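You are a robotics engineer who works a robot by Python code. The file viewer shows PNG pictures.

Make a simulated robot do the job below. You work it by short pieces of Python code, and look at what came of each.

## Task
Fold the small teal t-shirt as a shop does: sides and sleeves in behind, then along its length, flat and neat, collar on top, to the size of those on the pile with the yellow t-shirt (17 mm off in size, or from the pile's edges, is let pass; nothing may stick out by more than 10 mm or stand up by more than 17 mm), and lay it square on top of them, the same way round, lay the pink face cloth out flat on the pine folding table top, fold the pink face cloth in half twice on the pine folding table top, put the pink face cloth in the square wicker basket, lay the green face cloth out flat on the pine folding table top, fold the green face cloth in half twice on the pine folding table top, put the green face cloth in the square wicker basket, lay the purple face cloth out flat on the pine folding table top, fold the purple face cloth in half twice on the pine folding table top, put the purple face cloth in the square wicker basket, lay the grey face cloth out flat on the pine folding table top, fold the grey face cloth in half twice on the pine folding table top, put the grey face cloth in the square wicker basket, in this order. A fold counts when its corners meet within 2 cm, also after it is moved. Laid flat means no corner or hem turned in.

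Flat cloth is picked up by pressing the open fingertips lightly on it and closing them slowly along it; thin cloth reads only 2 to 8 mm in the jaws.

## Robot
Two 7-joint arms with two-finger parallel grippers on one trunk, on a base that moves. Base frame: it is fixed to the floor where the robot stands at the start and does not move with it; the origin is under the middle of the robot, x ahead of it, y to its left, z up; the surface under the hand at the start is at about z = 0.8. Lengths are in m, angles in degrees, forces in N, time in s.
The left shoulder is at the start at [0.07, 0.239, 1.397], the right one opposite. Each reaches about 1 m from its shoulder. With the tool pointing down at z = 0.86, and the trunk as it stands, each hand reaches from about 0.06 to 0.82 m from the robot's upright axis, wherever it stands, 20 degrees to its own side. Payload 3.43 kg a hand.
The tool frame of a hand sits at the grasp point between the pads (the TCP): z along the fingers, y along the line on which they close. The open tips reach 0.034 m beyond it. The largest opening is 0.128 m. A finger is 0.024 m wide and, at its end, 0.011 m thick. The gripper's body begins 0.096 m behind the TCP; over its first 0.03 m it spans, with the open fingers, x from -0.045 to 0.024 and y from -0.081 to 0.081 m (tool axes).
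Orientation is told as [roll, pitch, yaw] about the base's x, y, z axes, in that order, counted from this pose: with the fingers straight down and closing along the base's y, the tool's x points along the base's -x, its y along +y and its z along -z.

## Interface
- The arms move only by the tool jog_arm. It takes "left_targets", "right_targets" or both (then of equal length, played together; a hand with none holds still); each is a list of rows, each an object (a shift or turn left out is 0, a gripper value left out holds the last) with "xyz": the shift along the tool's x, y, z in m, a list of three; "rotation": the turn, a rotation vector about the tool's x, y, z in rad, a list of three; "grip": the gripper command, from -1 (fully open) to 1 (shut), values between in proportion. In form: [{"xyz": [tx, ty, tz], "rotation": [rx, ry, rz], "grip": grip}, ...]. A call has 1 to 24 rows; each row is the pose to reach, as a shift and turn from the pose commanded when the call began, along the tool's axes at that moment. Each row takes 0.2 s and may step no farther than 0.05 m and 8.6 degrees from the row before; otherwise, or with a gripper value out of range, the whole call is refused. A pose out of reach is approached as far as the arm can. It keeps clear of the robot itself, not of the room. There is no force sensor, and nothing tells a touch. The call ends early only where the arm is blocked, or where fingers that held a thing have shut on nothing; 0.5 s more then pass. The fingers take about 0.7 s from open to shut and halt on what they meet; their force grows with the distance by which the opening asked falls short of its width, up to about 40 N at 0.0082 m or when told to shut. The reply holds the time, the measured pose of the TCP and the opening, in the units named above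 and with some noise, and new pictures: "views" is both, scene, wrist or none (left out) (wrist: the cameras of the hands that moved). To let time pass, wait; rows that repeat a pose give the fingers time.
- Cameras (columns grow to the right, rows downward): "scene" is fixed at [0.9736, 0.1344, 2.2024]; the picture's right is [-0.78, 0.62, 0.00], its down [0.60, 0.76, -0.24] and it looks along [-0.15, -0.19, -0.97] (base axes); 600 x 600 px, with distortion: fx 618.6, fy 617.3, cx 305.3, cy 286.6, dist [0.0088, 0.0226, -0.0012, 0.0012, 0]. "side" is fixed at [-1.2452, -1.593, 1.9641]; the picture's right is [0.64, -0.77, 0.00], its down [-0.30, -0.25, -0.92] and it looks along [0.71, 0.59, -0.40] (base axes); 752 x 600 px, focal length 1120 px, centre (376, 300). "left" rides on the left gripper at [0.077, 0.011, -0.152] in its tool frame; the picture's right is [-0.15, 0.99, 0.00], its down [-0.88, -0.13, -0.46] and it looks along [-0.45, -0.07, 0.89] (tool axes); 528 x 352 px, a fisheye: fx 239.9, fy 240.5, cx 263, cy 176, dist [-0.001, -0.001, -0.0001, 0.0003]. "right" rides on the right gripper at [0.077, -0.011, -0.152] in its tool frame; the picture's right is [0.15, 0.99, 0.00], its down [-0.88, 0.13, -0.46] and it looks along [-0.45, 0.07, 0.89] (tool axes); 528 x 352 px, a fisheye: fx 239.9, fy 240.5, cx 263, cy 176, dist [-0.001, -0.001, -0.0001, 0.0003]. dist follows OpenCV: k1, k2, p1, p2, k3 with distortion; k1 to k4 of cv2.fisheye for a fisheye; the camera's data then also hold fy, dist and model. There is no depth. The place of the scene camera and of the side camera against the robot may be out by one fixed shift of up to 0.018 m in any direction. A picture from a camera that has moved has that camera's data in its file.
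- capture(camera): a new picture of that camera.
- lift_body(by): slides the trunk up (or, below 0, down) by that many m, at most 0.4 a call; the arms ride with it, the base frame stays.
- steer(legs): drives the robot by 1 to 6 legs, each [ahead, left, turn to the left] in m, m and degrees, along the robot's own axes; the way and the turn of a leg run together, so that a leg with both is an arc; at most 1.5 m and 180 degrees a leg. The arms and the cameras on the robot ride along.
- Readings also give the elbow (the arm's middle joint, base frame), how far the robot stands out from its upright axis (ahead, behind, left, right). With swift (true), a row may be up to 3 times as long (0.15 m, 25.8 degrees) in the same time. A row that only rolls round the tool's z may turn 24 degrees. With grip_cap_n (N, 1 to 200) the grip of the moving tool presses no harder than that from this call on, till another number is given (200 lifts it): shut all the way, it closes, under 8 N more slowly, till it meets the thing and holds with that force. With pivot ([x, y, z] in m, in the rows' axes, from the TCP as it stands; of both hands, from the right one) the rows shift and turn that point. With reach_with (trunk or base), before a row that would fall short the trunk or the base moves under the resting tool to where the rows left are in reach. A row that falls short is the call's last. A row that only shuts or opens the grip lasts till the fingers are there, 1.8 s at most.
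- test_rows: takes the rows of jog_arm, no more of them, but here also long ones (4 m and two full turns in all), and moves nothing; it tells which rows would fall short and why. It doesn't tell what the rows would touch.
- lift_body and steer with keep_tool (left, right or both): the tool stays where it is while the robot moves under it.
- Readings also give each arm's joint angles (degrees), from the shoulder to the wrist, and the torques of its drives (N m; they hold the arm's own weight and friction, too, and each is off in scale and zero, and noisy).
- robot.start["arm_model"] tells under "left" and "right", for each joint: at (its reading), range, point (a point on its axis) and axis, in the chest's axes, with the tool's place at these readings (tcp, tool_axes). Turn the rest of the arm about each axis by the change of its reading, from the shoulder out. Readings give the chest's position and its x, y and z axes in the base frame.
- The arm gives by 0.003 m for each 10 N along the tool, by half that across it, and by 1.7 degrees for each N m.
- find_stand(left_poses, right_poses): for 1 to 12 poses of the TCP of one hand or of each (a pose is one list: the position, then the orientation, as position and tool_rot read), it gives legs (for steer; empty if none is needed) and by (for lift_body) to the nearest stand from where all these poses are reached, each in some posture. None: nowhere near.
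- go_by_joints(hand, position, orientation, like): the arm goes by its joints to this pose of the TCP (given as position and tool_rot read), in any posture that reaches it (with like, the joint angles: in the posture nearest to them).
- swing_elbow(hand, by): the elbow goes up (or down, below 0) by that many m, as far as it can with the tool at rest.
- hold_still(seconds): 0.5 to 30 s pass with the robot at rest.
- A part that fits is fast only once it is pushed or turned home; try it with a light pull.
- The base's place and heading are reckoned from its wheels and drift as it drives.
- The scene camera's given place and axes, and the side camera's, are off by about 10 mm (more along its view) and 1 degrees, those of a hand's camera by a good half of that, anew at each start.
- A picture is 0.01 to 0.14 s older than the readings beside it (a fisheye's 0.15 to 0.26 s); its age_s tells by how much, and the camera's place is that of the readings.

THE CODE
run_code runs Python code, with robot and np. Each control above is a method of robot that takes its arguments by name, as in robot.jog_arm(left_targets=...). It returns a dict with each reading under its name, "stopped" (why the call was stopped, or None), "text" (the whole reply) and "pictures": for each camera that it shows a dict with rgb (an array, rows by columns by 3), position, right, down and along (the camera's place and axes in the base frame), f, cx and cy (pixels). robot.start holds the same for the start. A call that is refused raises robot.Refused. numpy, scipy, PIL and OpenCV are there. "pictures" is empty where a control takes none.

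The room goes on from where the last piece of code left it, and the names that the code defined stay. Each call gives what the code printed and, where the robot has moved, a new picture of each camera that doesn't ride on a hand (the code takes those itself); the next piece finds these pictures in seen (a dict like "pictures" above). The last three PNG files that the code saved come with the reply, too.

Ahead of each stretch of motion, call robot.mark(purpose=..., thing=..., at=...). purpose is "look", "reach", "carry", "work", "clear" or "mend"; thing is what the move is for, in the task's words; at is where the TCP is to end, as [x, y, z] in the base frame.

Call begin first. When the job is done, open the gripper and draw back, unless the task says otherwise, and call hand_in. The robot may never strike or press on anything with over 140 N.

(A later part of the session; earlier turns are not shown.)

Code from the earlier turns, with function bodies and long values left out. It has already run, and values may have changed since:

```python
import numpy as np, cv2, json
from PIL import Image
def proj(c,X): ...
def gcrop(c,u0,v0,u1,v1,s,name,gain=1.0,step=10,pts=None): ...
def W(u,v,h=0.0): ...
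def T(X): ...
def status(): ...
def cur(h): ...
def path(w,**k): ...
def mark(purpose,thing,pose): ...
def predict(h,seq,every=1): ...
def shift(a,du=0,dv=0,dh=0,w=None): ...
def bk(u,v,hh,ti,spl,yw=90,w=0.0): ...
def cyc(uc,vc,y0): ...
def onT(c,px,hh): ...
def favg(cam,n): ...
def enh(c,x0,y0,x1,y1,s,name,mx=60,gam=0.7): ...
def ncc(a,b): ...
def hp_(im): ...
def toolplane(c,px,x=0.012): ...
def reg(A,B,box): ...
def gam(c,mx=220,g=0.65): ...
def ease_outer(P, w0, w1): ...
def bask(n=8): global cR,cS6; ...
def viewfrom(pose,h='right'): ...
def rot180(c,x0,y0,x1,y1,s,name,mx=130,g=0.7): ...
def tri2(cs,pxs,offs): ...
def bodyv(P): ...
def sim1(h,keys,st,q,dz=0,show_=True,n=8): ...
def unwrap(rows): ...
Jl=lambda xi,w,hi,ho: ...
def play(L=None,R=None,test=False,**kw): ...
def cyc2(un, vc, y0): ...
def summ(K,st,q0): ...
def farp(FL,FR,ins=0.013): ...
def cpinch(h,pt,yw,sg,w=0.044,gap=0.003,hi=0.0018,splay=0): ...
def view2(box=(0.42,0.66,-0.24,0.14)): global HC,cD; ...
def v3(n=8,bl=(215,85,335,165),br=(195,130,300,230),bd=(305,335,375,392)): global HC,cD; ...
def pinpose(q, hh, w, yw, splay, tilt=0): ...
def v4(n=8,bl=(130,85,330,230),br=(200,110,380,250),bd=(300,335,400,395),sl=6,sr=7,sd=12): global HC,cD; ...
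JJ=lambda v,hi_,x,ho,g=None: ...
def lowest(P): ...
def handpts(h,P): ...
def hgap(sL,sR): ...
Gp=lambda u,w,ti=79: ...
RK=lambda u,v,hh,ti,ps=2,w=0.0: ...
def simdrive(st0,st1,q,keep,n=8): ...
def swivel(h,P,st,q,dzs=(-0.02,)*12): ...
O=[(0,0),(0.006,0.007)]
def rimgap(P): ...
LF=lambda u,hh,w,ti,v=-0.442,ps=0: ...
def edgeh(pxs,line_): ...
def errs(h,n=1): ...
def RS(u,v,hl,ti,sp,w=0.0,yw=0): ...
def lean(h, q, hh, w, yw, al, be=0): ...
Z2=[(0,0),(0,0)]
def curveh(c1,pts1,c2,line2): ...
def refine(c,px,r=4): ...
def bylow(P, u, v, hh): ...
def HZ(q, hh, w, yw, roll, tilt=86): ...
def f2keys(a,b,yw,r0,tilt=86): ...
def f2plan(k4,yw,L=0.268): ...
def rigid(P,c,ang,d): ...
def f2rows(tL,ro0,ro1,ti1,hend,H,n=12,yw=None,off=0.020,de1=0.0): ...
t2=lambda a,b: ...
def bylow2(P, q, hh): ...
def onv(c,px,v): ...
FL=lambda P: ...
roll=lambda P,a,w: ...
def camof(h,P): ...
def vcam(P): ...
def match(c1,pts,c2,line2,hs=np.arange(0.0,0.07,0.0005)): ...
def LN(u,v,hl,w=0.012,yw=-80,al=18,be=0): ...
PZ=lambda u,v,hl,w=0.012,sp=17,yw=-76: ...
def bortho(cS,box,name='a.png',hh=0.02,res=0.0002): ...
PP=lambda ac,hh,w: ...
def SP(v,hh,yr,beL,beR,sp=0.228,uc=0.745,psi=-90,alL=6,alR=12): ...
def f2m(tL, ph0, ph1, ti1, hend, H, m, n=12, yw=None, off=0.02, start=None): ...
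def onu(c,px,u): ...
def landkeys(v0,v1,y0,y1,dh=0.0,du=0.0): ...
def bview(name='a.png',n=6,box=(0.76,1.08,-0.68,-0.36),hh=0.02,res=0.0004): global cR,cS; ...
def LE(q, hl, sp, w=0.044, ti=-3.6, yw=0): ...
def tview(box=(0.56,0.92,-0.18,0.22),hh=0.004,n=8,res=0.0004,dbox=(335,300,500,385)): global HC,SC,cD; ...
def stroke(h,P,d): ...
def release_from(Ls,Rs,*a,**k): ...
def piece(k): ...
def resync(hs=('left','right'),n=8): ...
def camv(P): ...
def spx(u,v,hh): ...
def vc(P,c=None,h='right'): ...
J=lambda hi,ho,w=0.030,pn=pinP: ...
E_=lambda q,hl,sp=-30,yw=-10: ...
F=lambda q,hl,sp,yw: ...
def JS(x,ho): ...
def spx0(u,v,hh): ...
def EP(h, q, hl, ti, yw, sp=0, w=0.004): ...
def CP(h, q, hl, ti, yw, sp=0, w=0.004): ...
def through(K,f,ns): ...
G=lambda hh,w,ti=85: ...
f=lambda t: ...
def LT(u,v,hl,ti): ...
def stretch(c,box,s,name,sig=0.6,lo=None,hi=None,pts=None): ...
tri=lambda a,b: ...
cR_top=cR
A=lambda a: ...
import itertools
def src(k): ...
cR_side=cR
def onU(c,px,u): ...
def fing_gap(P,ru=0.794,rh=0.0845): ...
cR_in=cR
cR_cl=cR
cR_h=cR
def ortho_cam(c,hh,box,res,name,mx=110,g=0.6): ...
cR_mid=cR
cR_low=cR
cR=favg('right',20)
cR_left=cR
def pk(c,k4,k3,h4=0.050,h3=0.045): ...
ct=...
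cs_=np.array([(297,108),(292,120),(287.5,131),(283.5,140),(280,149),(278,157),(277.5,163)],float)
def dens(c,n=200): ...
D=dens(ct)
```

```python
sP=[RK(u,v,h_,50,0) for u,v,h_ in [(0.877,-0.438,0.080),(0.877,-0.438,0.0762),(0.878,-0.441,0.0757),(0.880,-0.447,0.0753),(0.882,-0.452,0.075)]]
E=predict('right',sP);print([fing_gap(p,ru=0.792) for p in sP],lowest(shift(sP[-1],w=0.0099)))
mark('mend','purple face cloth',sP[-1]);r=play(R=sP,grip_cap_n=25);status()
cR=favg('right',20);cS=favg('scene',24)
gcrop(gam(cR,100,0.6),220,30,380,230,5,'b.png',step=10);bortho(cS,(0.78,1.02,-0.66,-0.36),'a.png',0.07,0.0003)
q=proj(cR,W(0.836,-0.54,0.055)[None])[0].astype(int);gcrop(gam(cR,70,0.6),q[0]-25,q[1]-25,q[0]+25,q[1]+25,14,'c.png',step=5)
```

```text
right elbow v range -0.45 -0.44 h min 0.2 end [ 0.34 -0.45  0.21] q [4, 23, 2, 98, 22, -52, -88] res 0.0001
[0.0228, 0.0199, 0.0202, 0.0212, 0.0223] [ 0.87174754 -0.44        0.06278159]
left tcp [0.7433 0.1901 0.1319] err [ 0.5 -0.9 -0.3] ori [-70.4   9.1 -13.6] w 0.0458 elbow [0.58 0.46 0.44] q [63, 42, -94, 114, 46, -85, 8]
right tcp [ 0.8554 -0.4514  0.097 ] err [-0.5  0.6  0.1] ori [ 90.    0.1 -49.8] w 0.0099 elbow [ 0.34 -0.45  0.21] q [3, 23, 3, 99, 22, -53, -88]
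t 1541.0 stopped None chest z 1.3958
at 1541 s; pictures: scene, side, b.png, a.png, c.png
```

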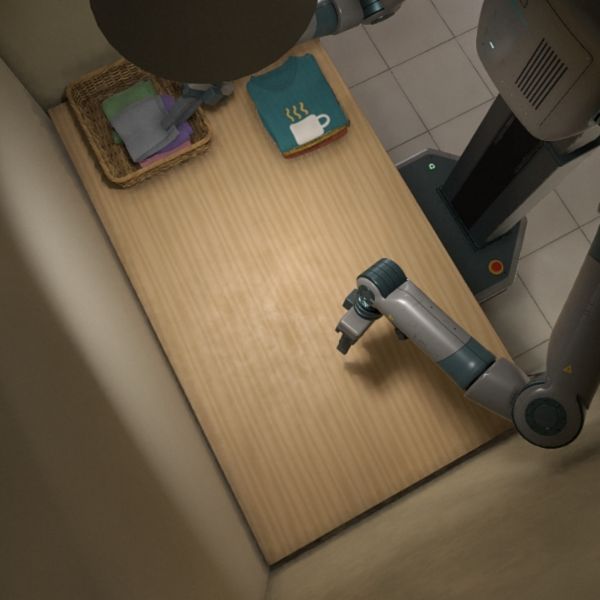

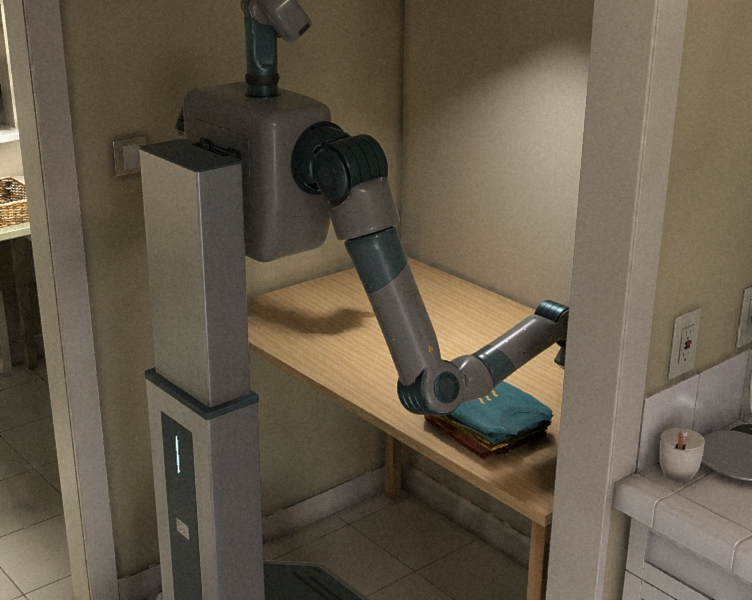

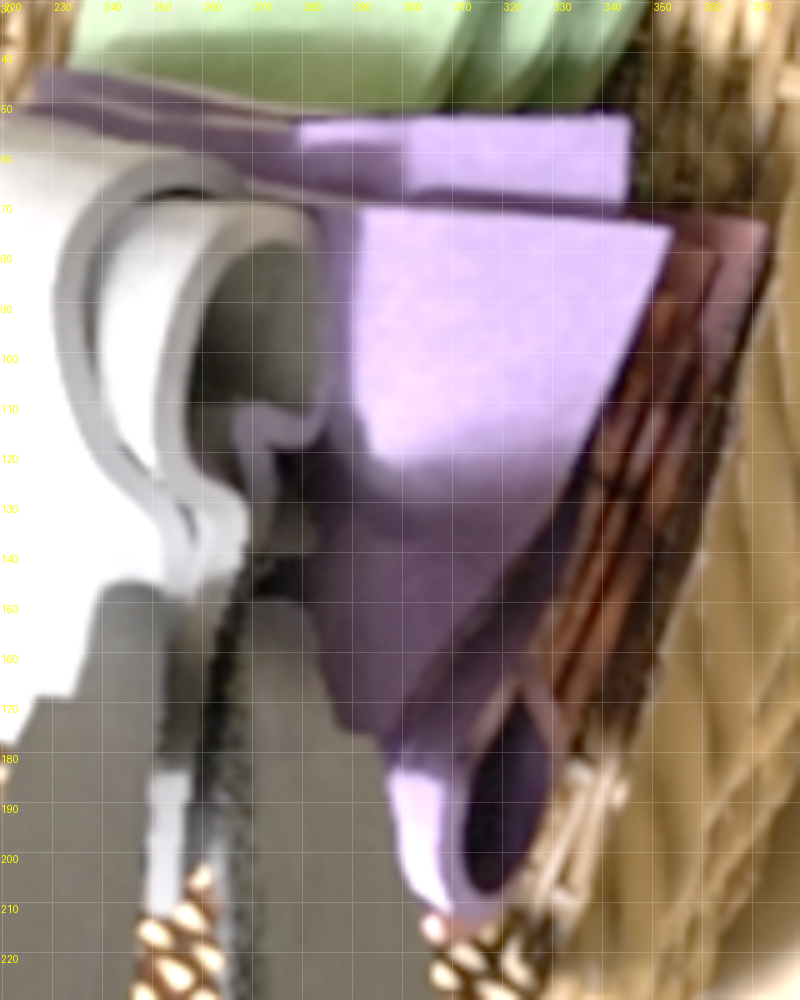

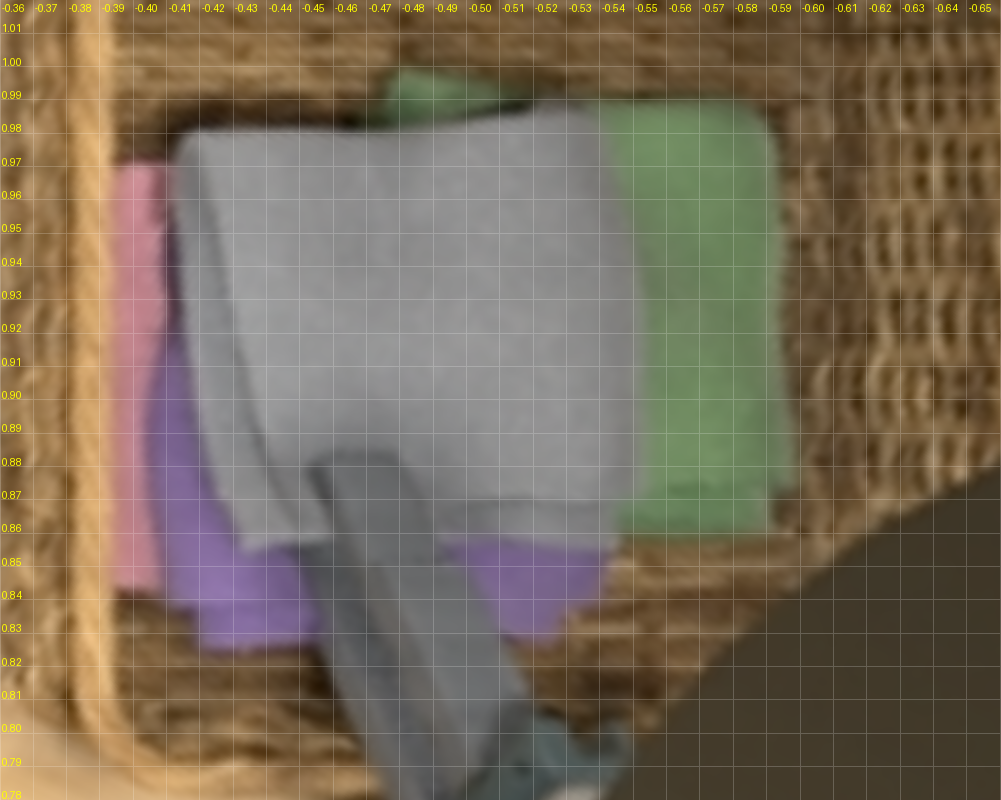

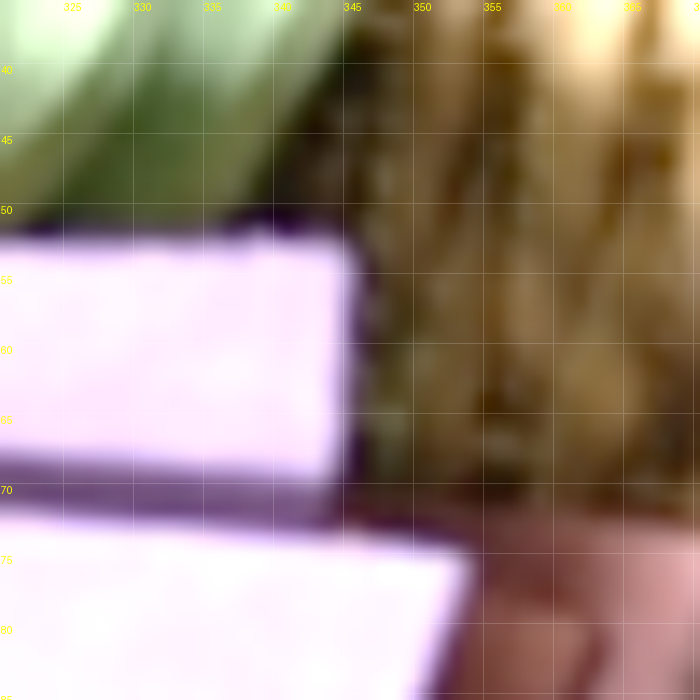

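```python
print('now',pk(cR,(354.3,75),(346,53),0.056,0.051),'before',pk(cR_left,(361.5,63.5),(352.5,43.5),0.056,0.051))
sP=[RK(u,v,h_,ti,0) for u,v,h_,ti in [(0.882,-0.452,0.082,50),(0.882,-0.450,0.090,50),(0.882,-0.444,0.091,50),(0.882,-0.438,0.089,49),(0.882,-0.436,0.087,48)]]
E=predict('right',sP);print([fing_gap(p,ru=0.792) for p in sP],lowest(shift(sP[-1],w=0.0099)))
mark('mend','grey face cloth',sP[-1]);r=play(R=sP,grip_cap_n=25);status()
cR=favg('right',20);cS=favg('scene',24)
gcrop(gam(cR,100,0.6),220,20,380,230,5,'b.png',step=10);bortho(cS,(0.78,1.02,-0.66,-0.36),'a.png',0.07,0.0003)
q=proj(cR,W(0.836,-0.54,0.055)[None])[0].astype(int);gcrop(gam(cR,70,0.6),q[0]-25,q[1]-25,q[0]+25,q[1]+25,14,'c.png',step=5)
```

```text
now (array([ 0.8276, -0.5328,  0.056 ]), array([ 0.8399, -0.5463,  0.051 ]), array([ 0.0122, -0.0135, -0.005 ]), np.float64(0.0189)) before (array([ 0.8256, -0.5288,  0.056 ]), array([ 0.8383, -0.5423,  0.051 ]), array([ 0.0127, -0.0135, -0.005 ]), np.float64(0.0192))
right elbow v range -0.45 -0.44 h min 0.21 end [ 0.35 -0.44  0.21] q [5, 22, 2, 101, 20, -58, -86] res 0.0001
[0.0276, 0.0337, 0.0345, 0.0341, 0.0337] [ 0.87132737 -0.424       0.07514684]
left tcp [0.7434 0.19   0.132 ] err [ 0.6 -1.  -0.2] ori [-70.4   9.1 -13.6] w 0.0458 elbow [0.58 0.46 0.44] q [63, 42, -94, 114, 46, -85, 8]
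right tcp [ 0.8567 -0.4361  0.1096] err [-0.1 -0.1 -0.2] ori [ 90.   -0.1 -48. ] w 0.0099 elbow [ 0.35 -0.44  0.21] q [4, 22, 2, 102, 20, -58, -86]
t 1542.9 stopped None chest z 1.3958
at 1543 s; pictures: scene, side, b.png, a.png, c.png
```

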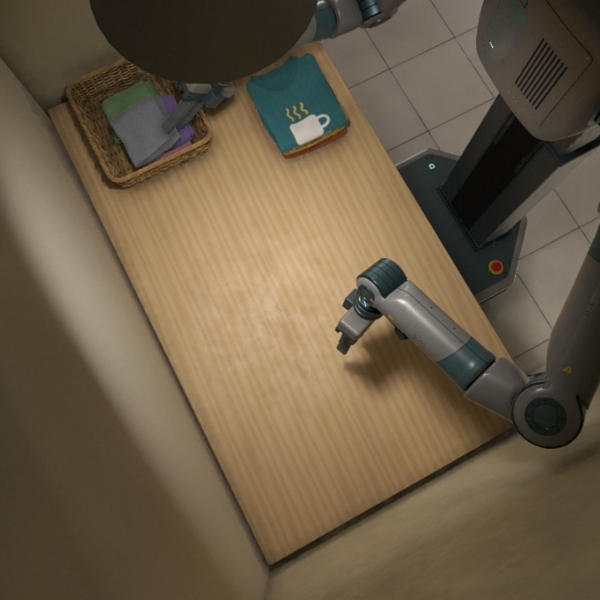

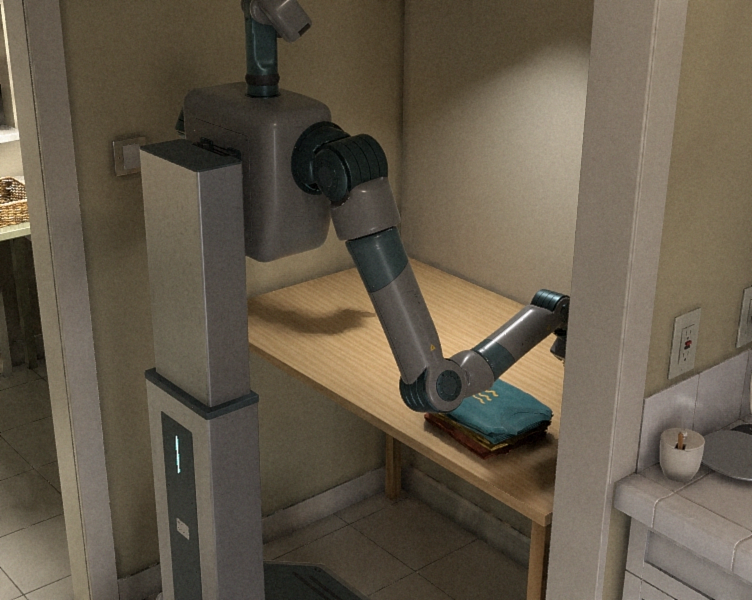

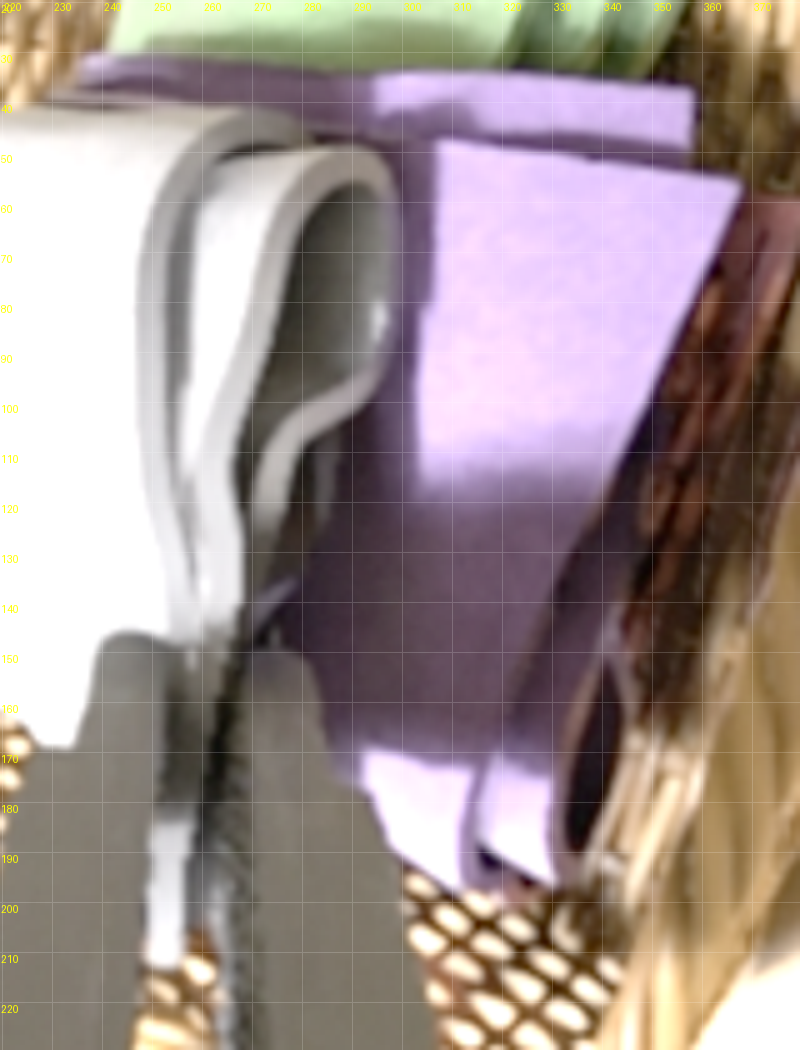

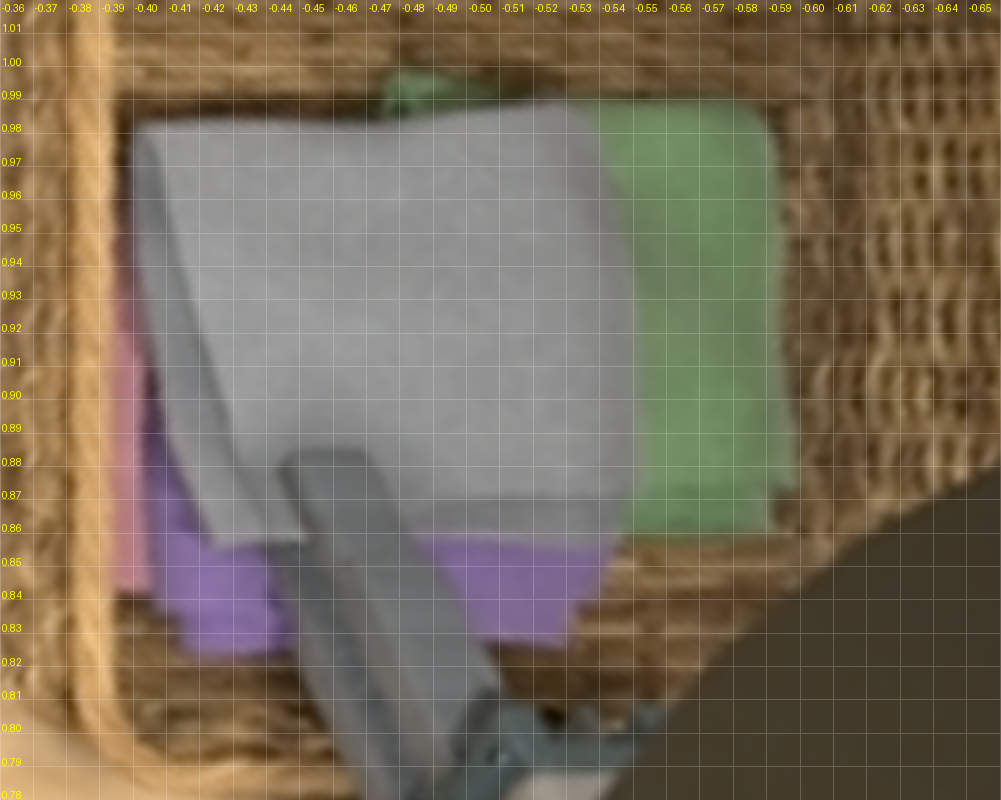

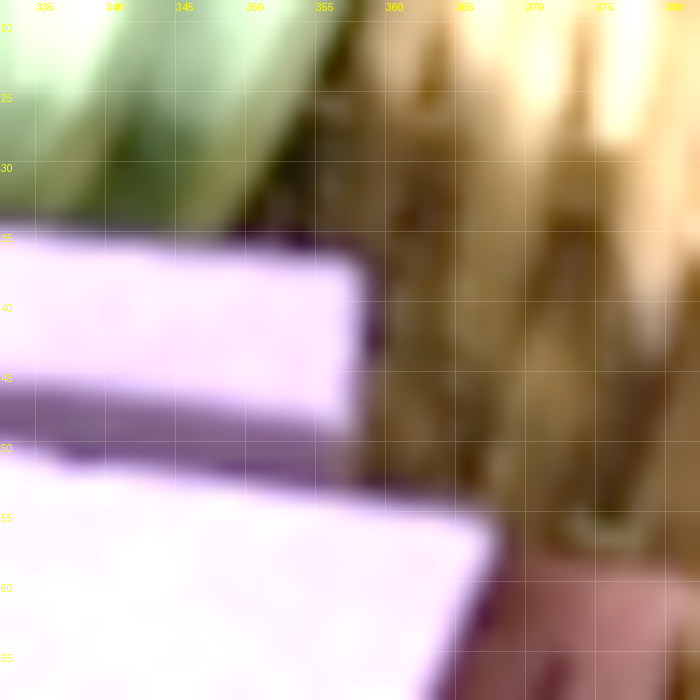

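```python
print('purple',pk(cR,(368,55.5),(358.5,37),0.056,0.051))
vb=-0.436
REL=[(0.8775,.0835,.017,46),(.874,.0825,.026,43),(.867,.0815,.035,39),(.858,.081,.043,34),(.849,.081,.048,31),(.841,.084,.050,31)]
seq=[LF(*r_,vb) for r_ in REL]+[LF(0.826,0.098,0.052,36,-0.433),LF(0.808,0.116,0.052,42,-0.426),LF(0.798,0.123,0.052,45,-0.422)]
print([lowest(P).round(4)[2] for P in seq],[fing_gap(P,ru=0.792) for P in seq],[rimgap(P) for P in seq[-3:]])
c=vc(seq[-1]);print(T(c['position']).round(3),proj(c,W(0.86,-0.405,0.08)[None]),proj(c,W(0.835,-0.54,0.055)[None]))
E=predict('right',seq)
if E[:,2].min()>0.195:
    mark('clear','grey face cloth',seq[-1]);r=play(R=seq);status()
    cR=favg('right',24);cS=favg('scene',30)
    Image.fromarray(gam(cR,170,0.75)['rgb']).resize((1056,704),Image.BICUBIC).save('h.png')
    q=proj(cR,W(0.86,-0.41,0.08)[None])[0].astype(int);gcrop(gam(cR,130,0.75),q[0]-35,q[1]-40,q[0]+35,q[1]+30,13,'b.png',step=5)
    bortho(cS,(0.78,1.02,-0.66,-0.36),'a.png',0.08,0.0003)
```

```text
purple (array([ 0.8273, -0.5336,  0.056 ]), array([ 0.8395, -0.5464,  0.051 ]), array([ 0.0123, -0.0128, -0.005 ]), np.float64(0.0184))
[np.float64(0.0756), np.float64(0.075), np.float64(0.0746), np.float64(0.0748), np.float64(0.0753), np.float64(0.0783), np.float64(0.0915), np.float64(0.1086), np.float64(0.1152)] [0.0303, 0.0302, 0.0279, 0.0247, 0.0215, 0.021, 0.0165, 0.0179, 0.0234] [(0.027, 0.034), (0.023, 0.034), (0.025, 0.035)]
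[ 0.699 -0.499  0.27 ] [[266.50840291 151.26799171]] [[322.79196982  34.90170395]]
right elbow v range -0.46 -0.45 h min 0.21 end [ 0.31 -0.46  0.21] q [0, 24, 4, 118, 20, -72, -81] res 0.0001
left tcp [0.7437 0.1902 0.1317] err [ 0.9 -0.9 -0.5] ori [-70.4   9.1 -13.6] w 0.0458 elbow [0.58 0.46 0.44] q [63, 42, -94, 114, 46, -85, 8]
right tcp [ 0.7927 -0.4222  0.1654] err [ 0.3 -0.2 -0. ] ori [ 90.1  -0.2 -44.9] w 0.0522 elbow [ 0.31 -0.46  0.21] q [-1, 24, 4, 118, 20, -72, -81]
t 1545.3 stopped None chest z 1.396
at 1545 s; pictures: scene, side, h.png, b.png, a.png
```

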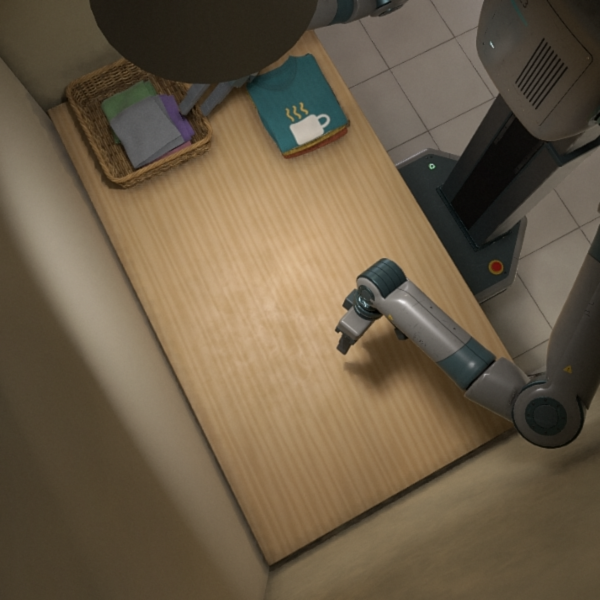

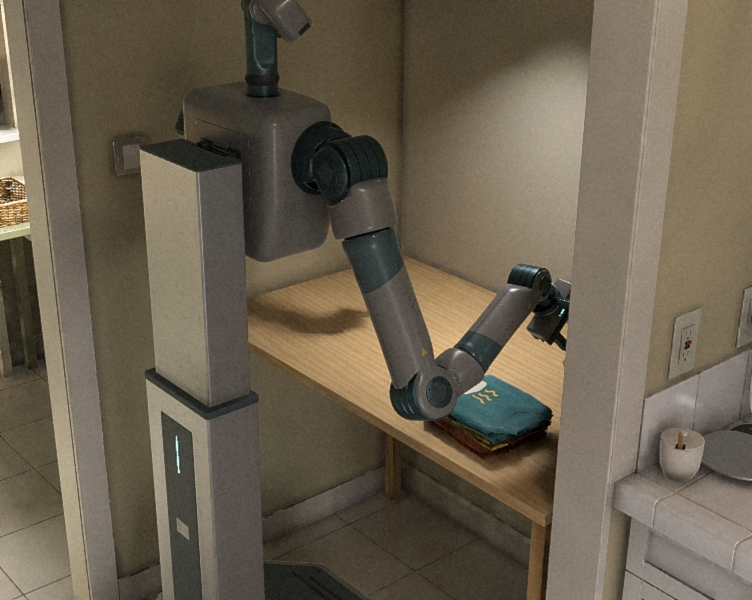

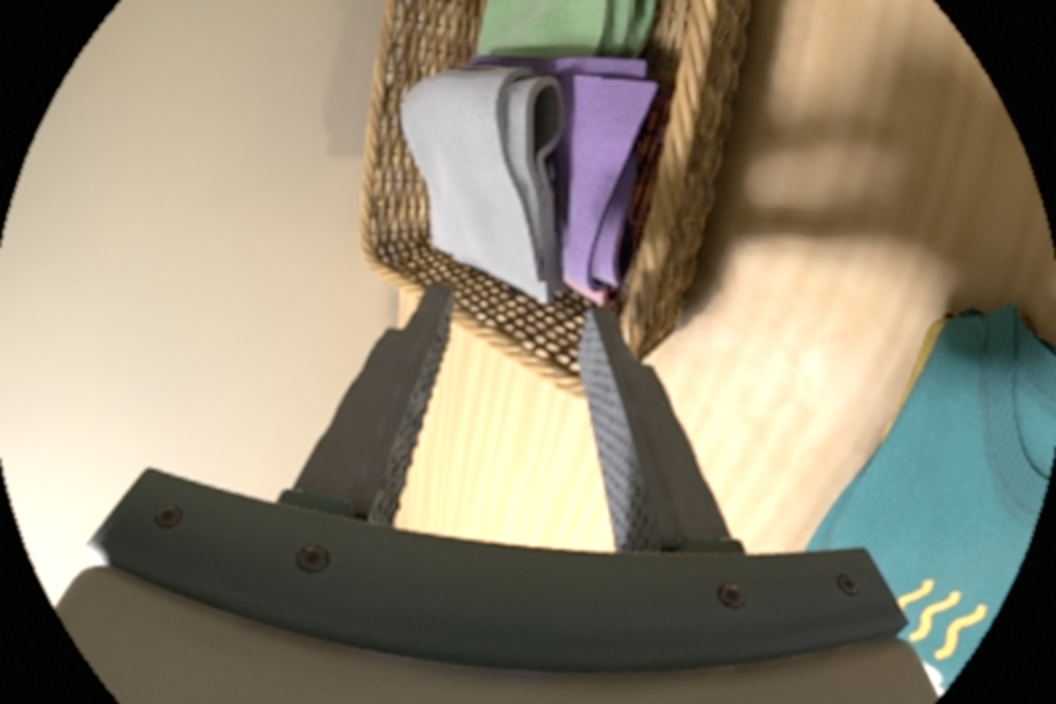

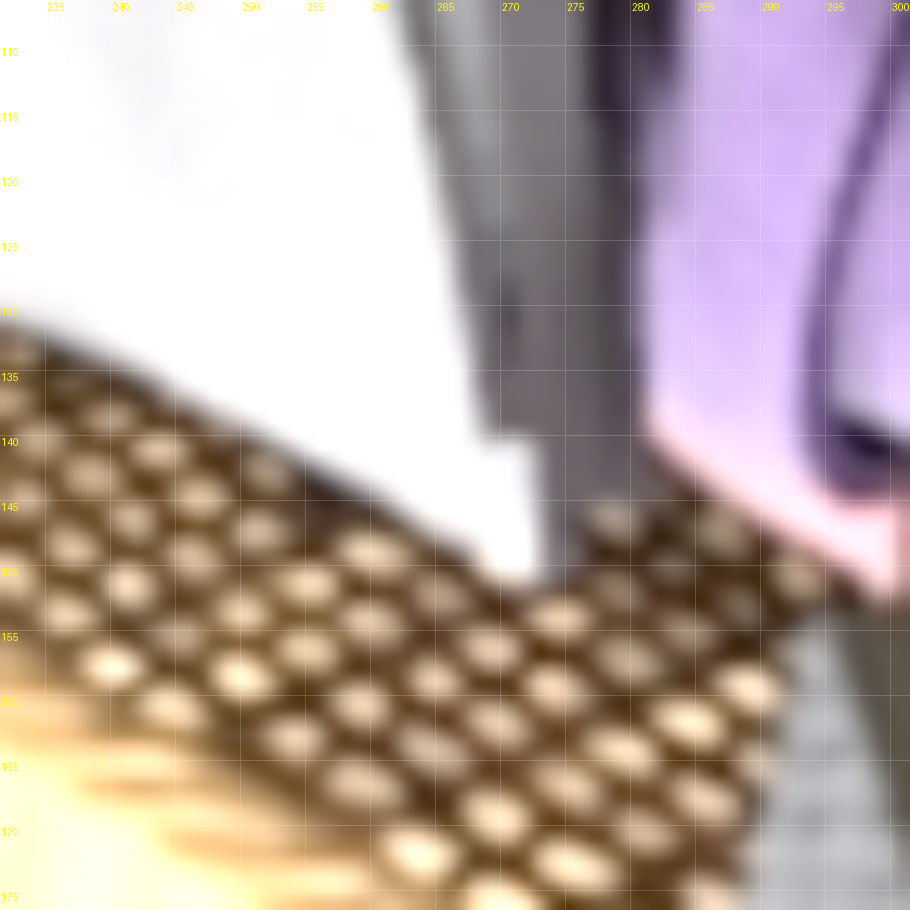

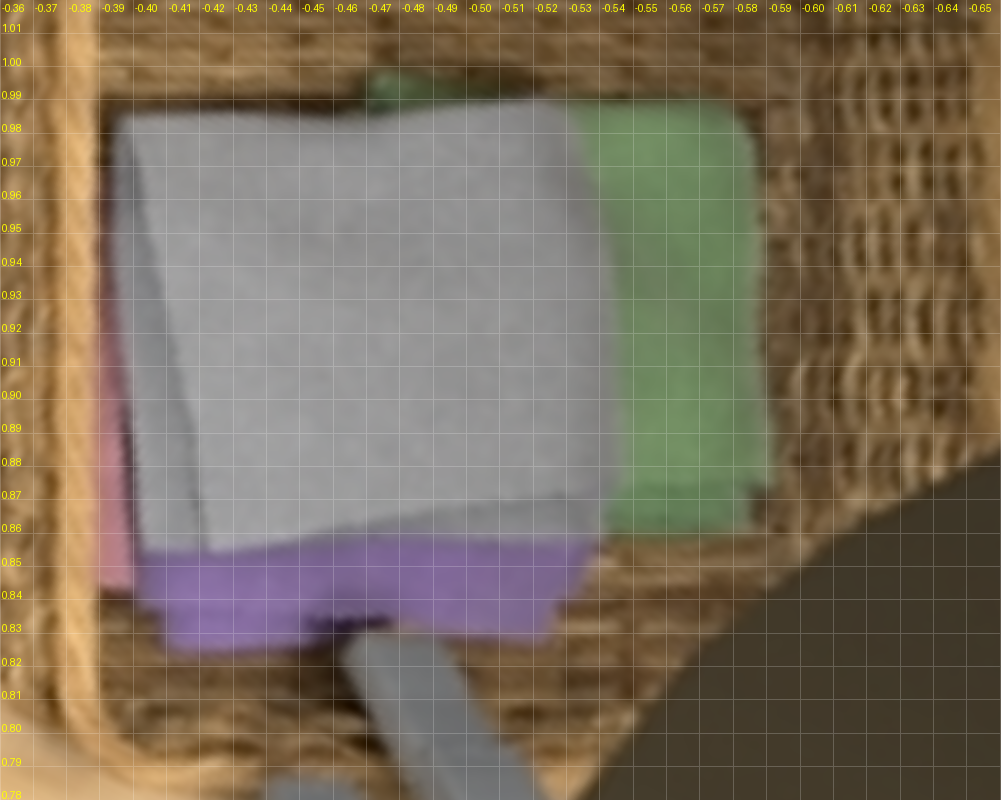

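```python
cR_g=cR;cS_g=cS
cR=favg('right',40);cR_g=cR
gcrop(gam(cR,170,1.0),258,128,290,160,28,'a.png',step=2)
stretch(cR,(258,128,290,160),28,'c.png',sig=0.3,lo=15,hi=60)
q=spx(0.855,-0.41,0.08).astype(int);print(q)
cS=favg('scene',60);cS_g=cS
stretch(cS,(q[0]-16,q[1]-16,q[0]+16,q[1]+16),28,'b.png',sig=0.2,lo=45,hi=100)
```

```text
15 60
[182 138]
45 100
at 1545 s; pictures: a.png, c.png, b.png
```

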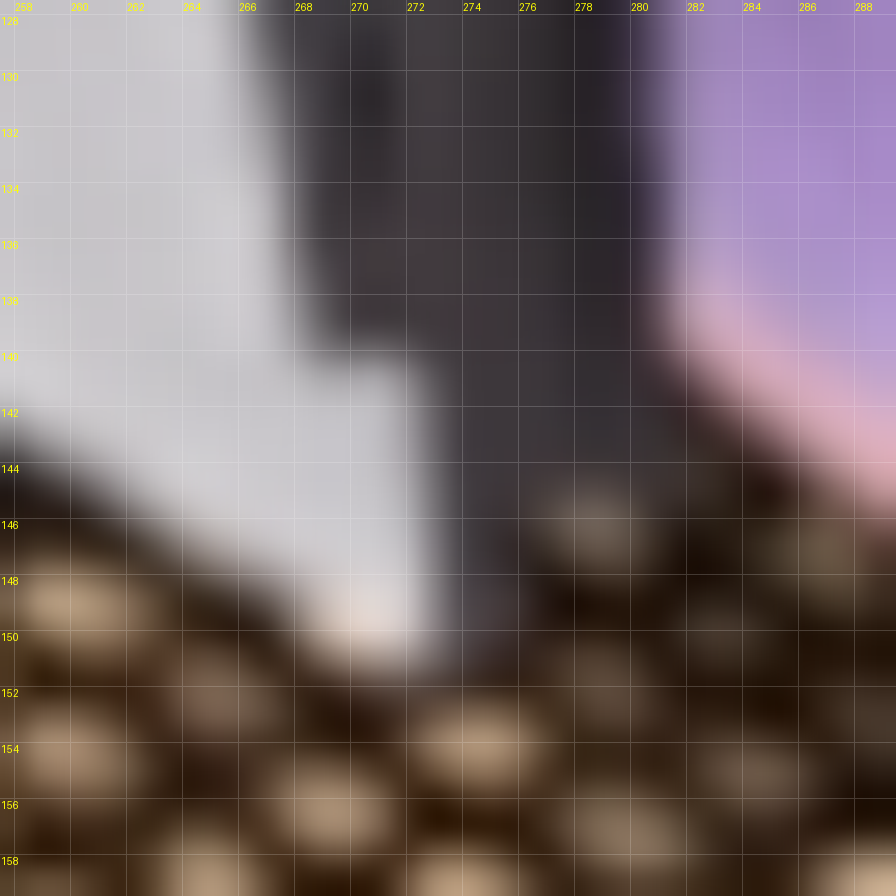

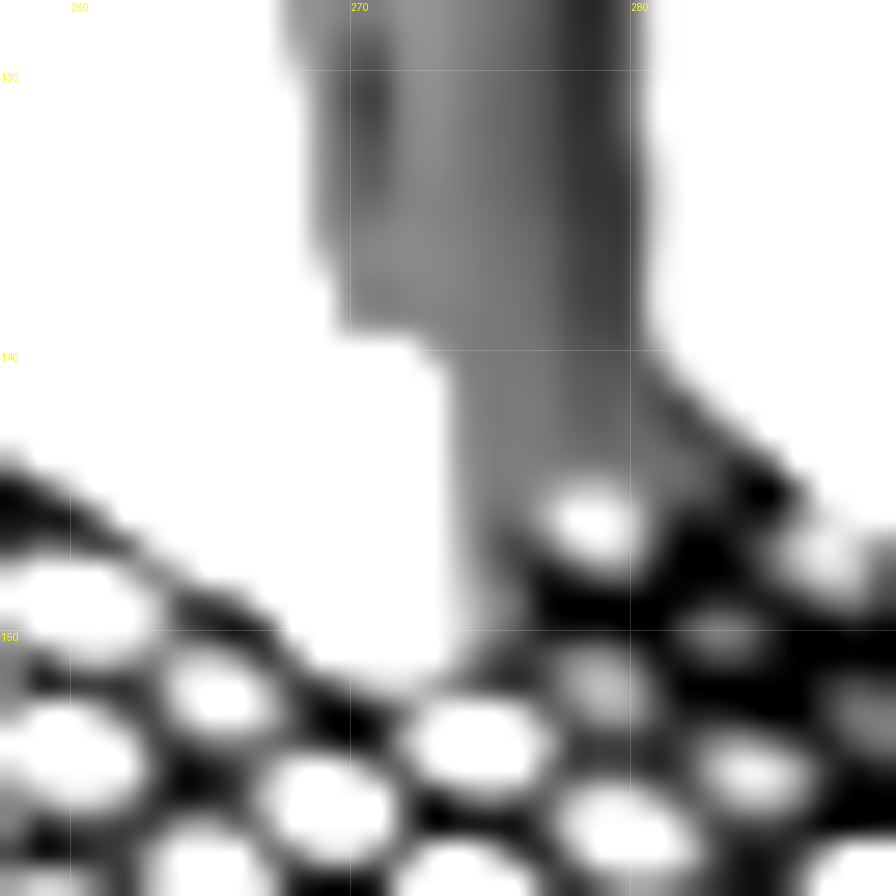

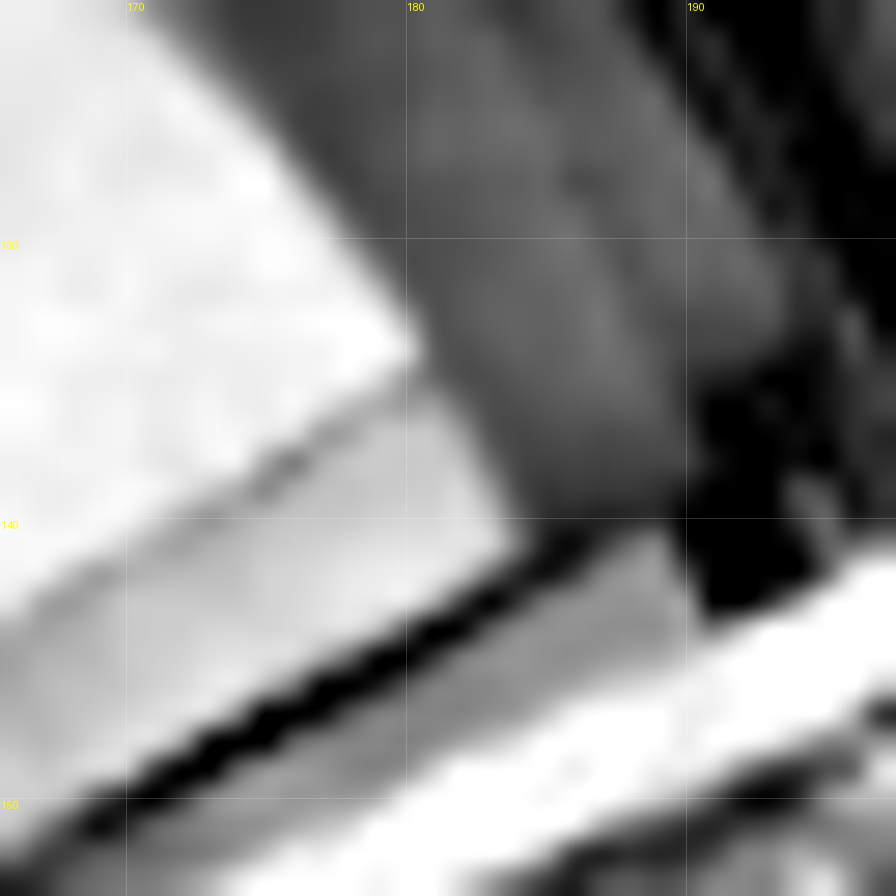

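```python
G={}
for nm,a,s in [('k4',(268.3,140.2),(180.9,134.2)),('k3',(272.7,151.5),(184.3,140.8))]:
    Y=tri2([cR,cS],[A(a),A(s)],O);print(nm,Y);G[nm]=Y[0]
print(np.linalg.norm(G['k4']-G['k3']))
h4=G['k4'][2]
for dh in (0.0035,0.0045):
    P_={n_:onT(cR,A(a),h4-i*dh) for i,(n_,a) in enumerate([('k4',(268.3,140.2)),('k3',(272.7,151.5)),('k2',(275.5,144.5)),('k1',(280,145))])}
    print(dh,{k:v.round(4).tolist() for k,v in P_.items()});print({a+b:round(float(np.linalg.norm(P_[a]-P_[b])),4) for a,b in itertools.combinations(P_,2)})
gcrop(gam(cR,110,0.7),295,15,345,75,14,'a.png',step=5)
gcrop(gam(cR,200,1.0),195,100,255,150,14,'b.png',step=5)
bortho(cS,(0.94,1.01,-0.45,-0.37),'c.png',0.08,0.0001)
```

```text
k4 (array([ 0.8551, -0.4202,  0.0853]), [0.0008, 0.0008])
k3 (array([ 0.8545, -0.4063,  0.0757]), [0.0004, 0.0004])
0.016903549923019144
0.0035 {'k4': [0.8559, -0.4207, 0.0853], 'k3': [0.85, -0.4094, 0.0818], 'k2': [0.8508, -0.4167, 0.0783], 'k1': [0.8474, -0.4169, 0.0748]}
{'k4k3': 0.0132, 'k4k2': 0.0095, 'k4k1': 0.014, 'k3k2': 0.0081, 'k3k1': 0.0106, 'k2k1': 0.0049}
0.0045 {'k4': [0.8559, -0.4207, 0.0853], 'k3': [0.8508, -0.4089, 0.0808], 'k2': [0.8524, -0.4158, 0.0763], 'k1': [0.8496, -0.4156, 0.0718]}
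{'k4k3': 0.0136, 'k4k2': 0.0108, 'k4k1': 0.0157, 'k3k2': 0.0084, 'k3k1': 0.0113, 'k2k1': 0.0053}
at 1545 s; pictures: a.png, b.png, c.png
```

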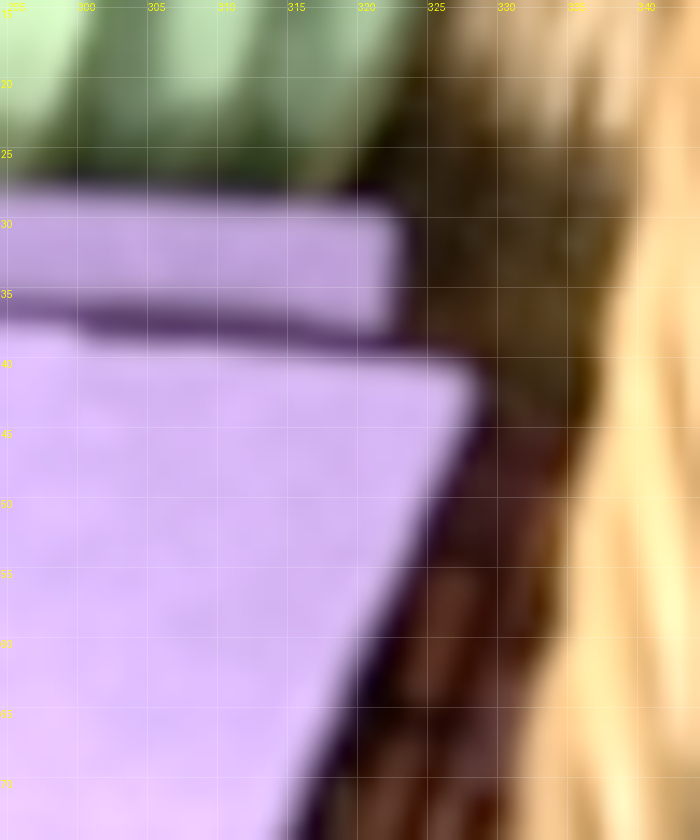

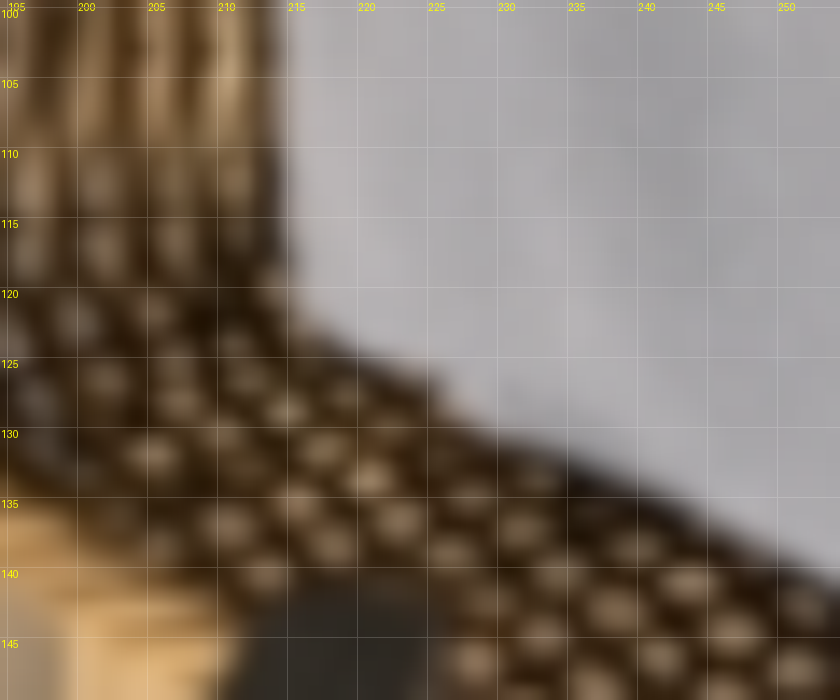

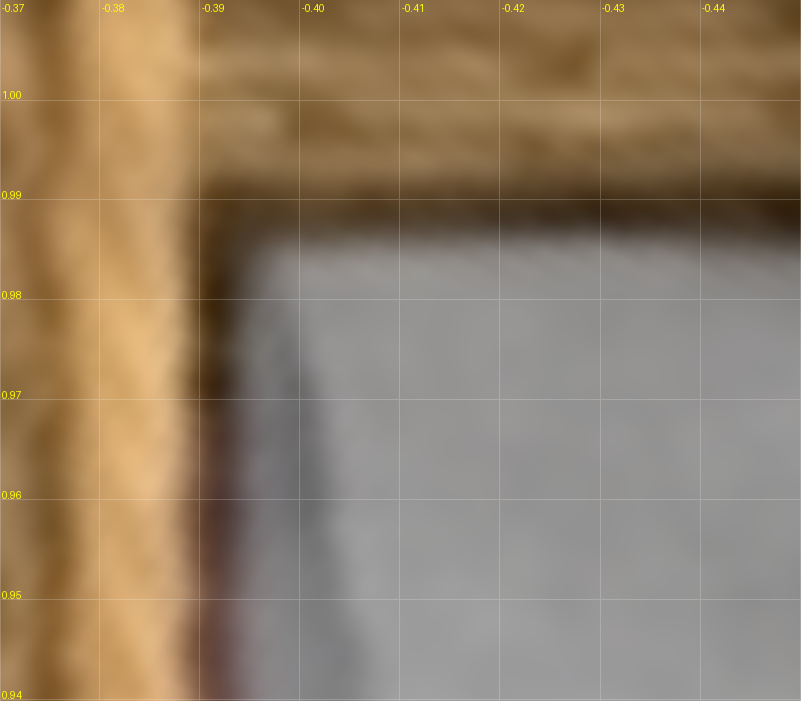

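```python
print('purple now',pk(cR,(329,40.5),(323,29),0.056,0.051))
gcrop(gam(cR_in,130,0.8),322,140,367,195,16,'a.png',step=5)
ortho_cam(cR_in,0.02,(0.815,0.885,-0.565,-0.485),0.0001,'b.png',mx=120,g=0.7)
ortho_cam(cR_cl,0.02,(0.815,0.885,-0.565,-0.485),0.0001,'c.png',mx=60,g=0.6)
print(T(cR_in['position']))
```

```text
purple now (array([ 0.8262, -0.5352,  0.056 ]), array([ 0.8387, -0.5479,  0.051 ]), array([ 0.0125, -0.0126, -0.005 ]), np.float64(0.0185))
[ 0.77191053 -0.59935817  0.21847204]
at 1545 s; pictures: a.png, b.png, c.png
```

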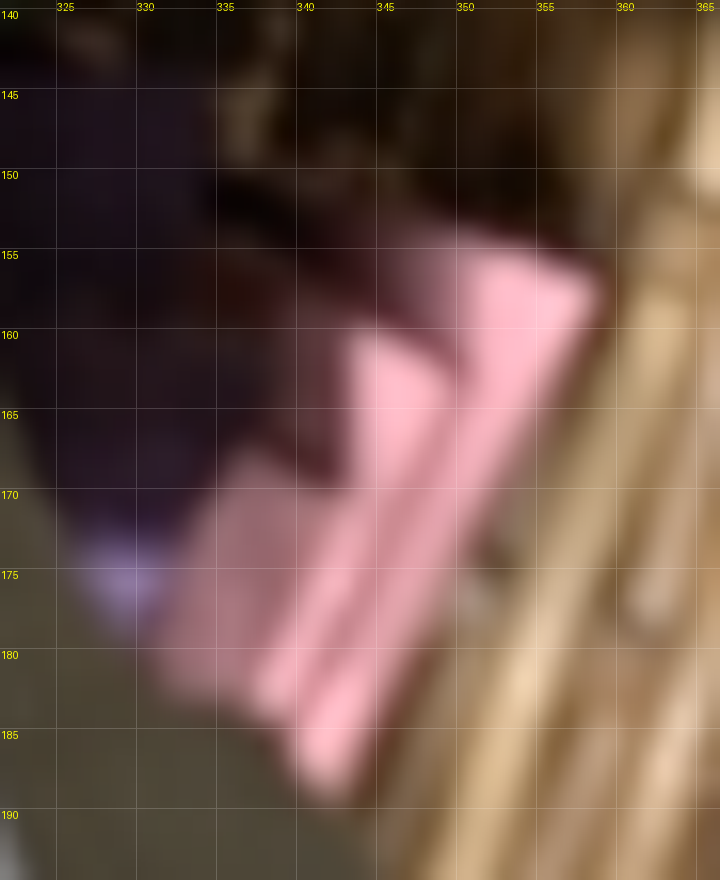

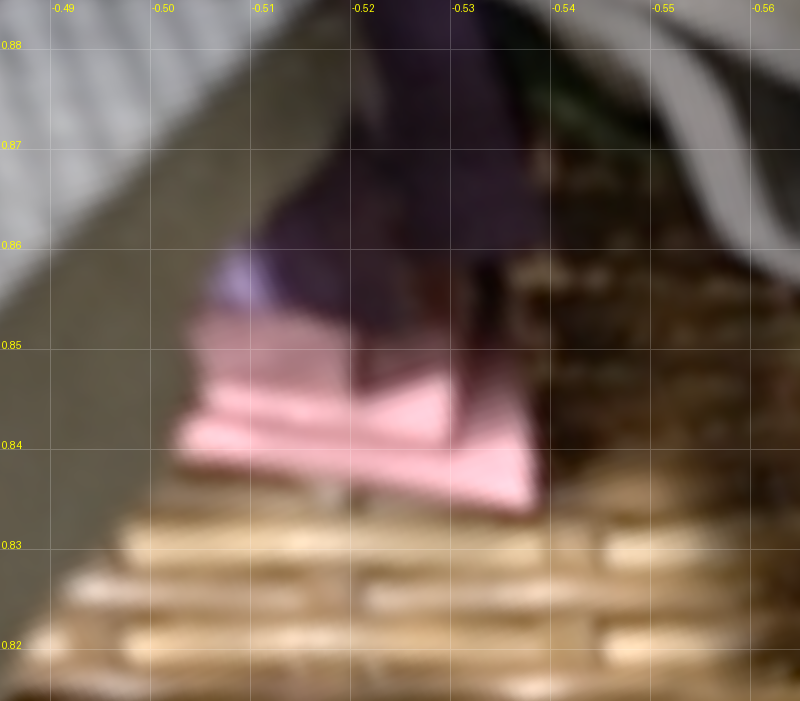

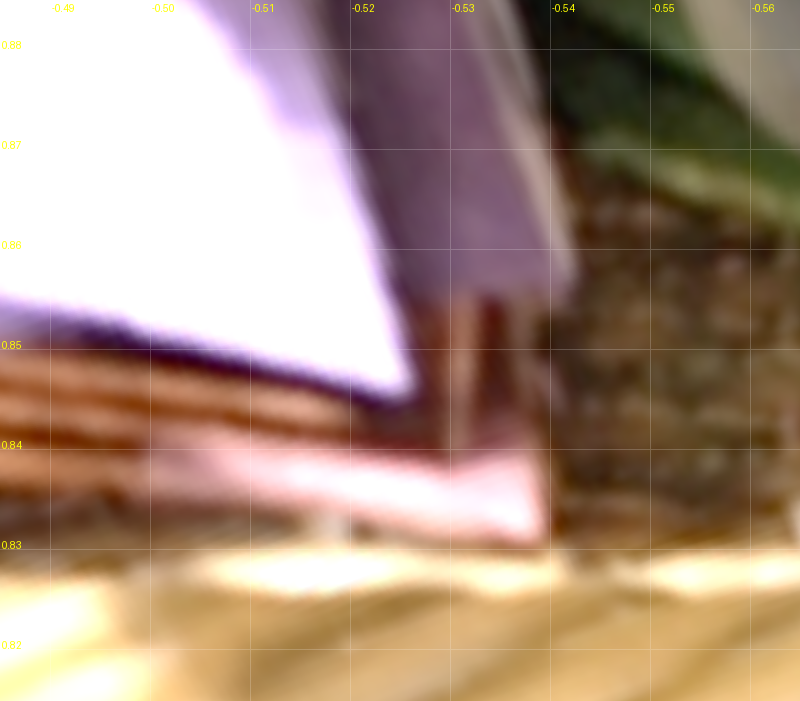

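```python
Ph=RK(0.8265,-0.456,0.080,2,0,0.0)
seq=path([cur('right'),RK(0.822,-0.44,0.135,24,0,0.022),RK(0.8265,-0.455,0.108,5,0,0.004),Ph],step=0.025)
print(len(seq),[fing_gap(P,ru=0.792) for P in seq],fing_gap(shift(Ph,dh=-0.028),ru=0.792),[lowest(P).round(3).tolist() for P in seq[-4:]])
E=predict('right',seq+[shift(Ph,dh=-0.028),shift(Ph,0,0.014,-0.028)]);r=play(R=seq+[shift(Ph,dh=-0.028),shift(Ph,0,0.014,-0.028)],test=True)
if 'every row' in r['text'] and E[:,2].min()>0.195 and min(fing_gap(P,ru=0.792) for P in seq)>0.006:
    mark('mend','purple face cloth',shift(Ph,0,0.014,-0.028));r=play(R=seq);status()
    cR=favg('right',24);cS=favg('scene',20);cR_v0=cR
    gcrop(gam(cR,130,0.7),200,30,320,210,5,'b.png',step=10)
    ortho_cam(cR,0.06,(0.80,0.90,-0.57,-0.40),0.00016,'a.png',mx=130,g=0.7)
```

```text
8 [0.0253, 0.0289, 0.0315, 0.0316, 0.0289, 0.0239, 0.0161, 0.0156] 0.0094 [[0.807, -0.435, 0.118], [0.811, -0.44, 0.109], [0.815, -0.444, 0.091], [0.816, -0.444, 0.08]]
right elbow v range -0.48 -0.46 h min 0.21 end [ 0.48 -0.46  0.27] q [27, 26, -10, 81, 28, -103, -84] res 0.0002
test 10 rows: every row is in reach
left tcp [0.7431 0.19   0.1321] err [ 0.3 -1.1 -0.1] ori [-70.4   9.1 -13.6] w 0.0458 elbow [0.58 0.46 0.44] q [63, 42, -94, 115, 46, -85, 9]
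right tcp [ 0.825  -0.456   0.1137] err [-0.4  0.  -0.3] ori [89.9 -0.1 -1.9] w 0.0 elbow [ 0.48 -0.47  0.27] q [27, 28, -8, 85, 30, -106, -84]
t 1547.4 stopped None chest z 1.3962
at 1547 s; pictures: scene, side, b.png, a.png
```

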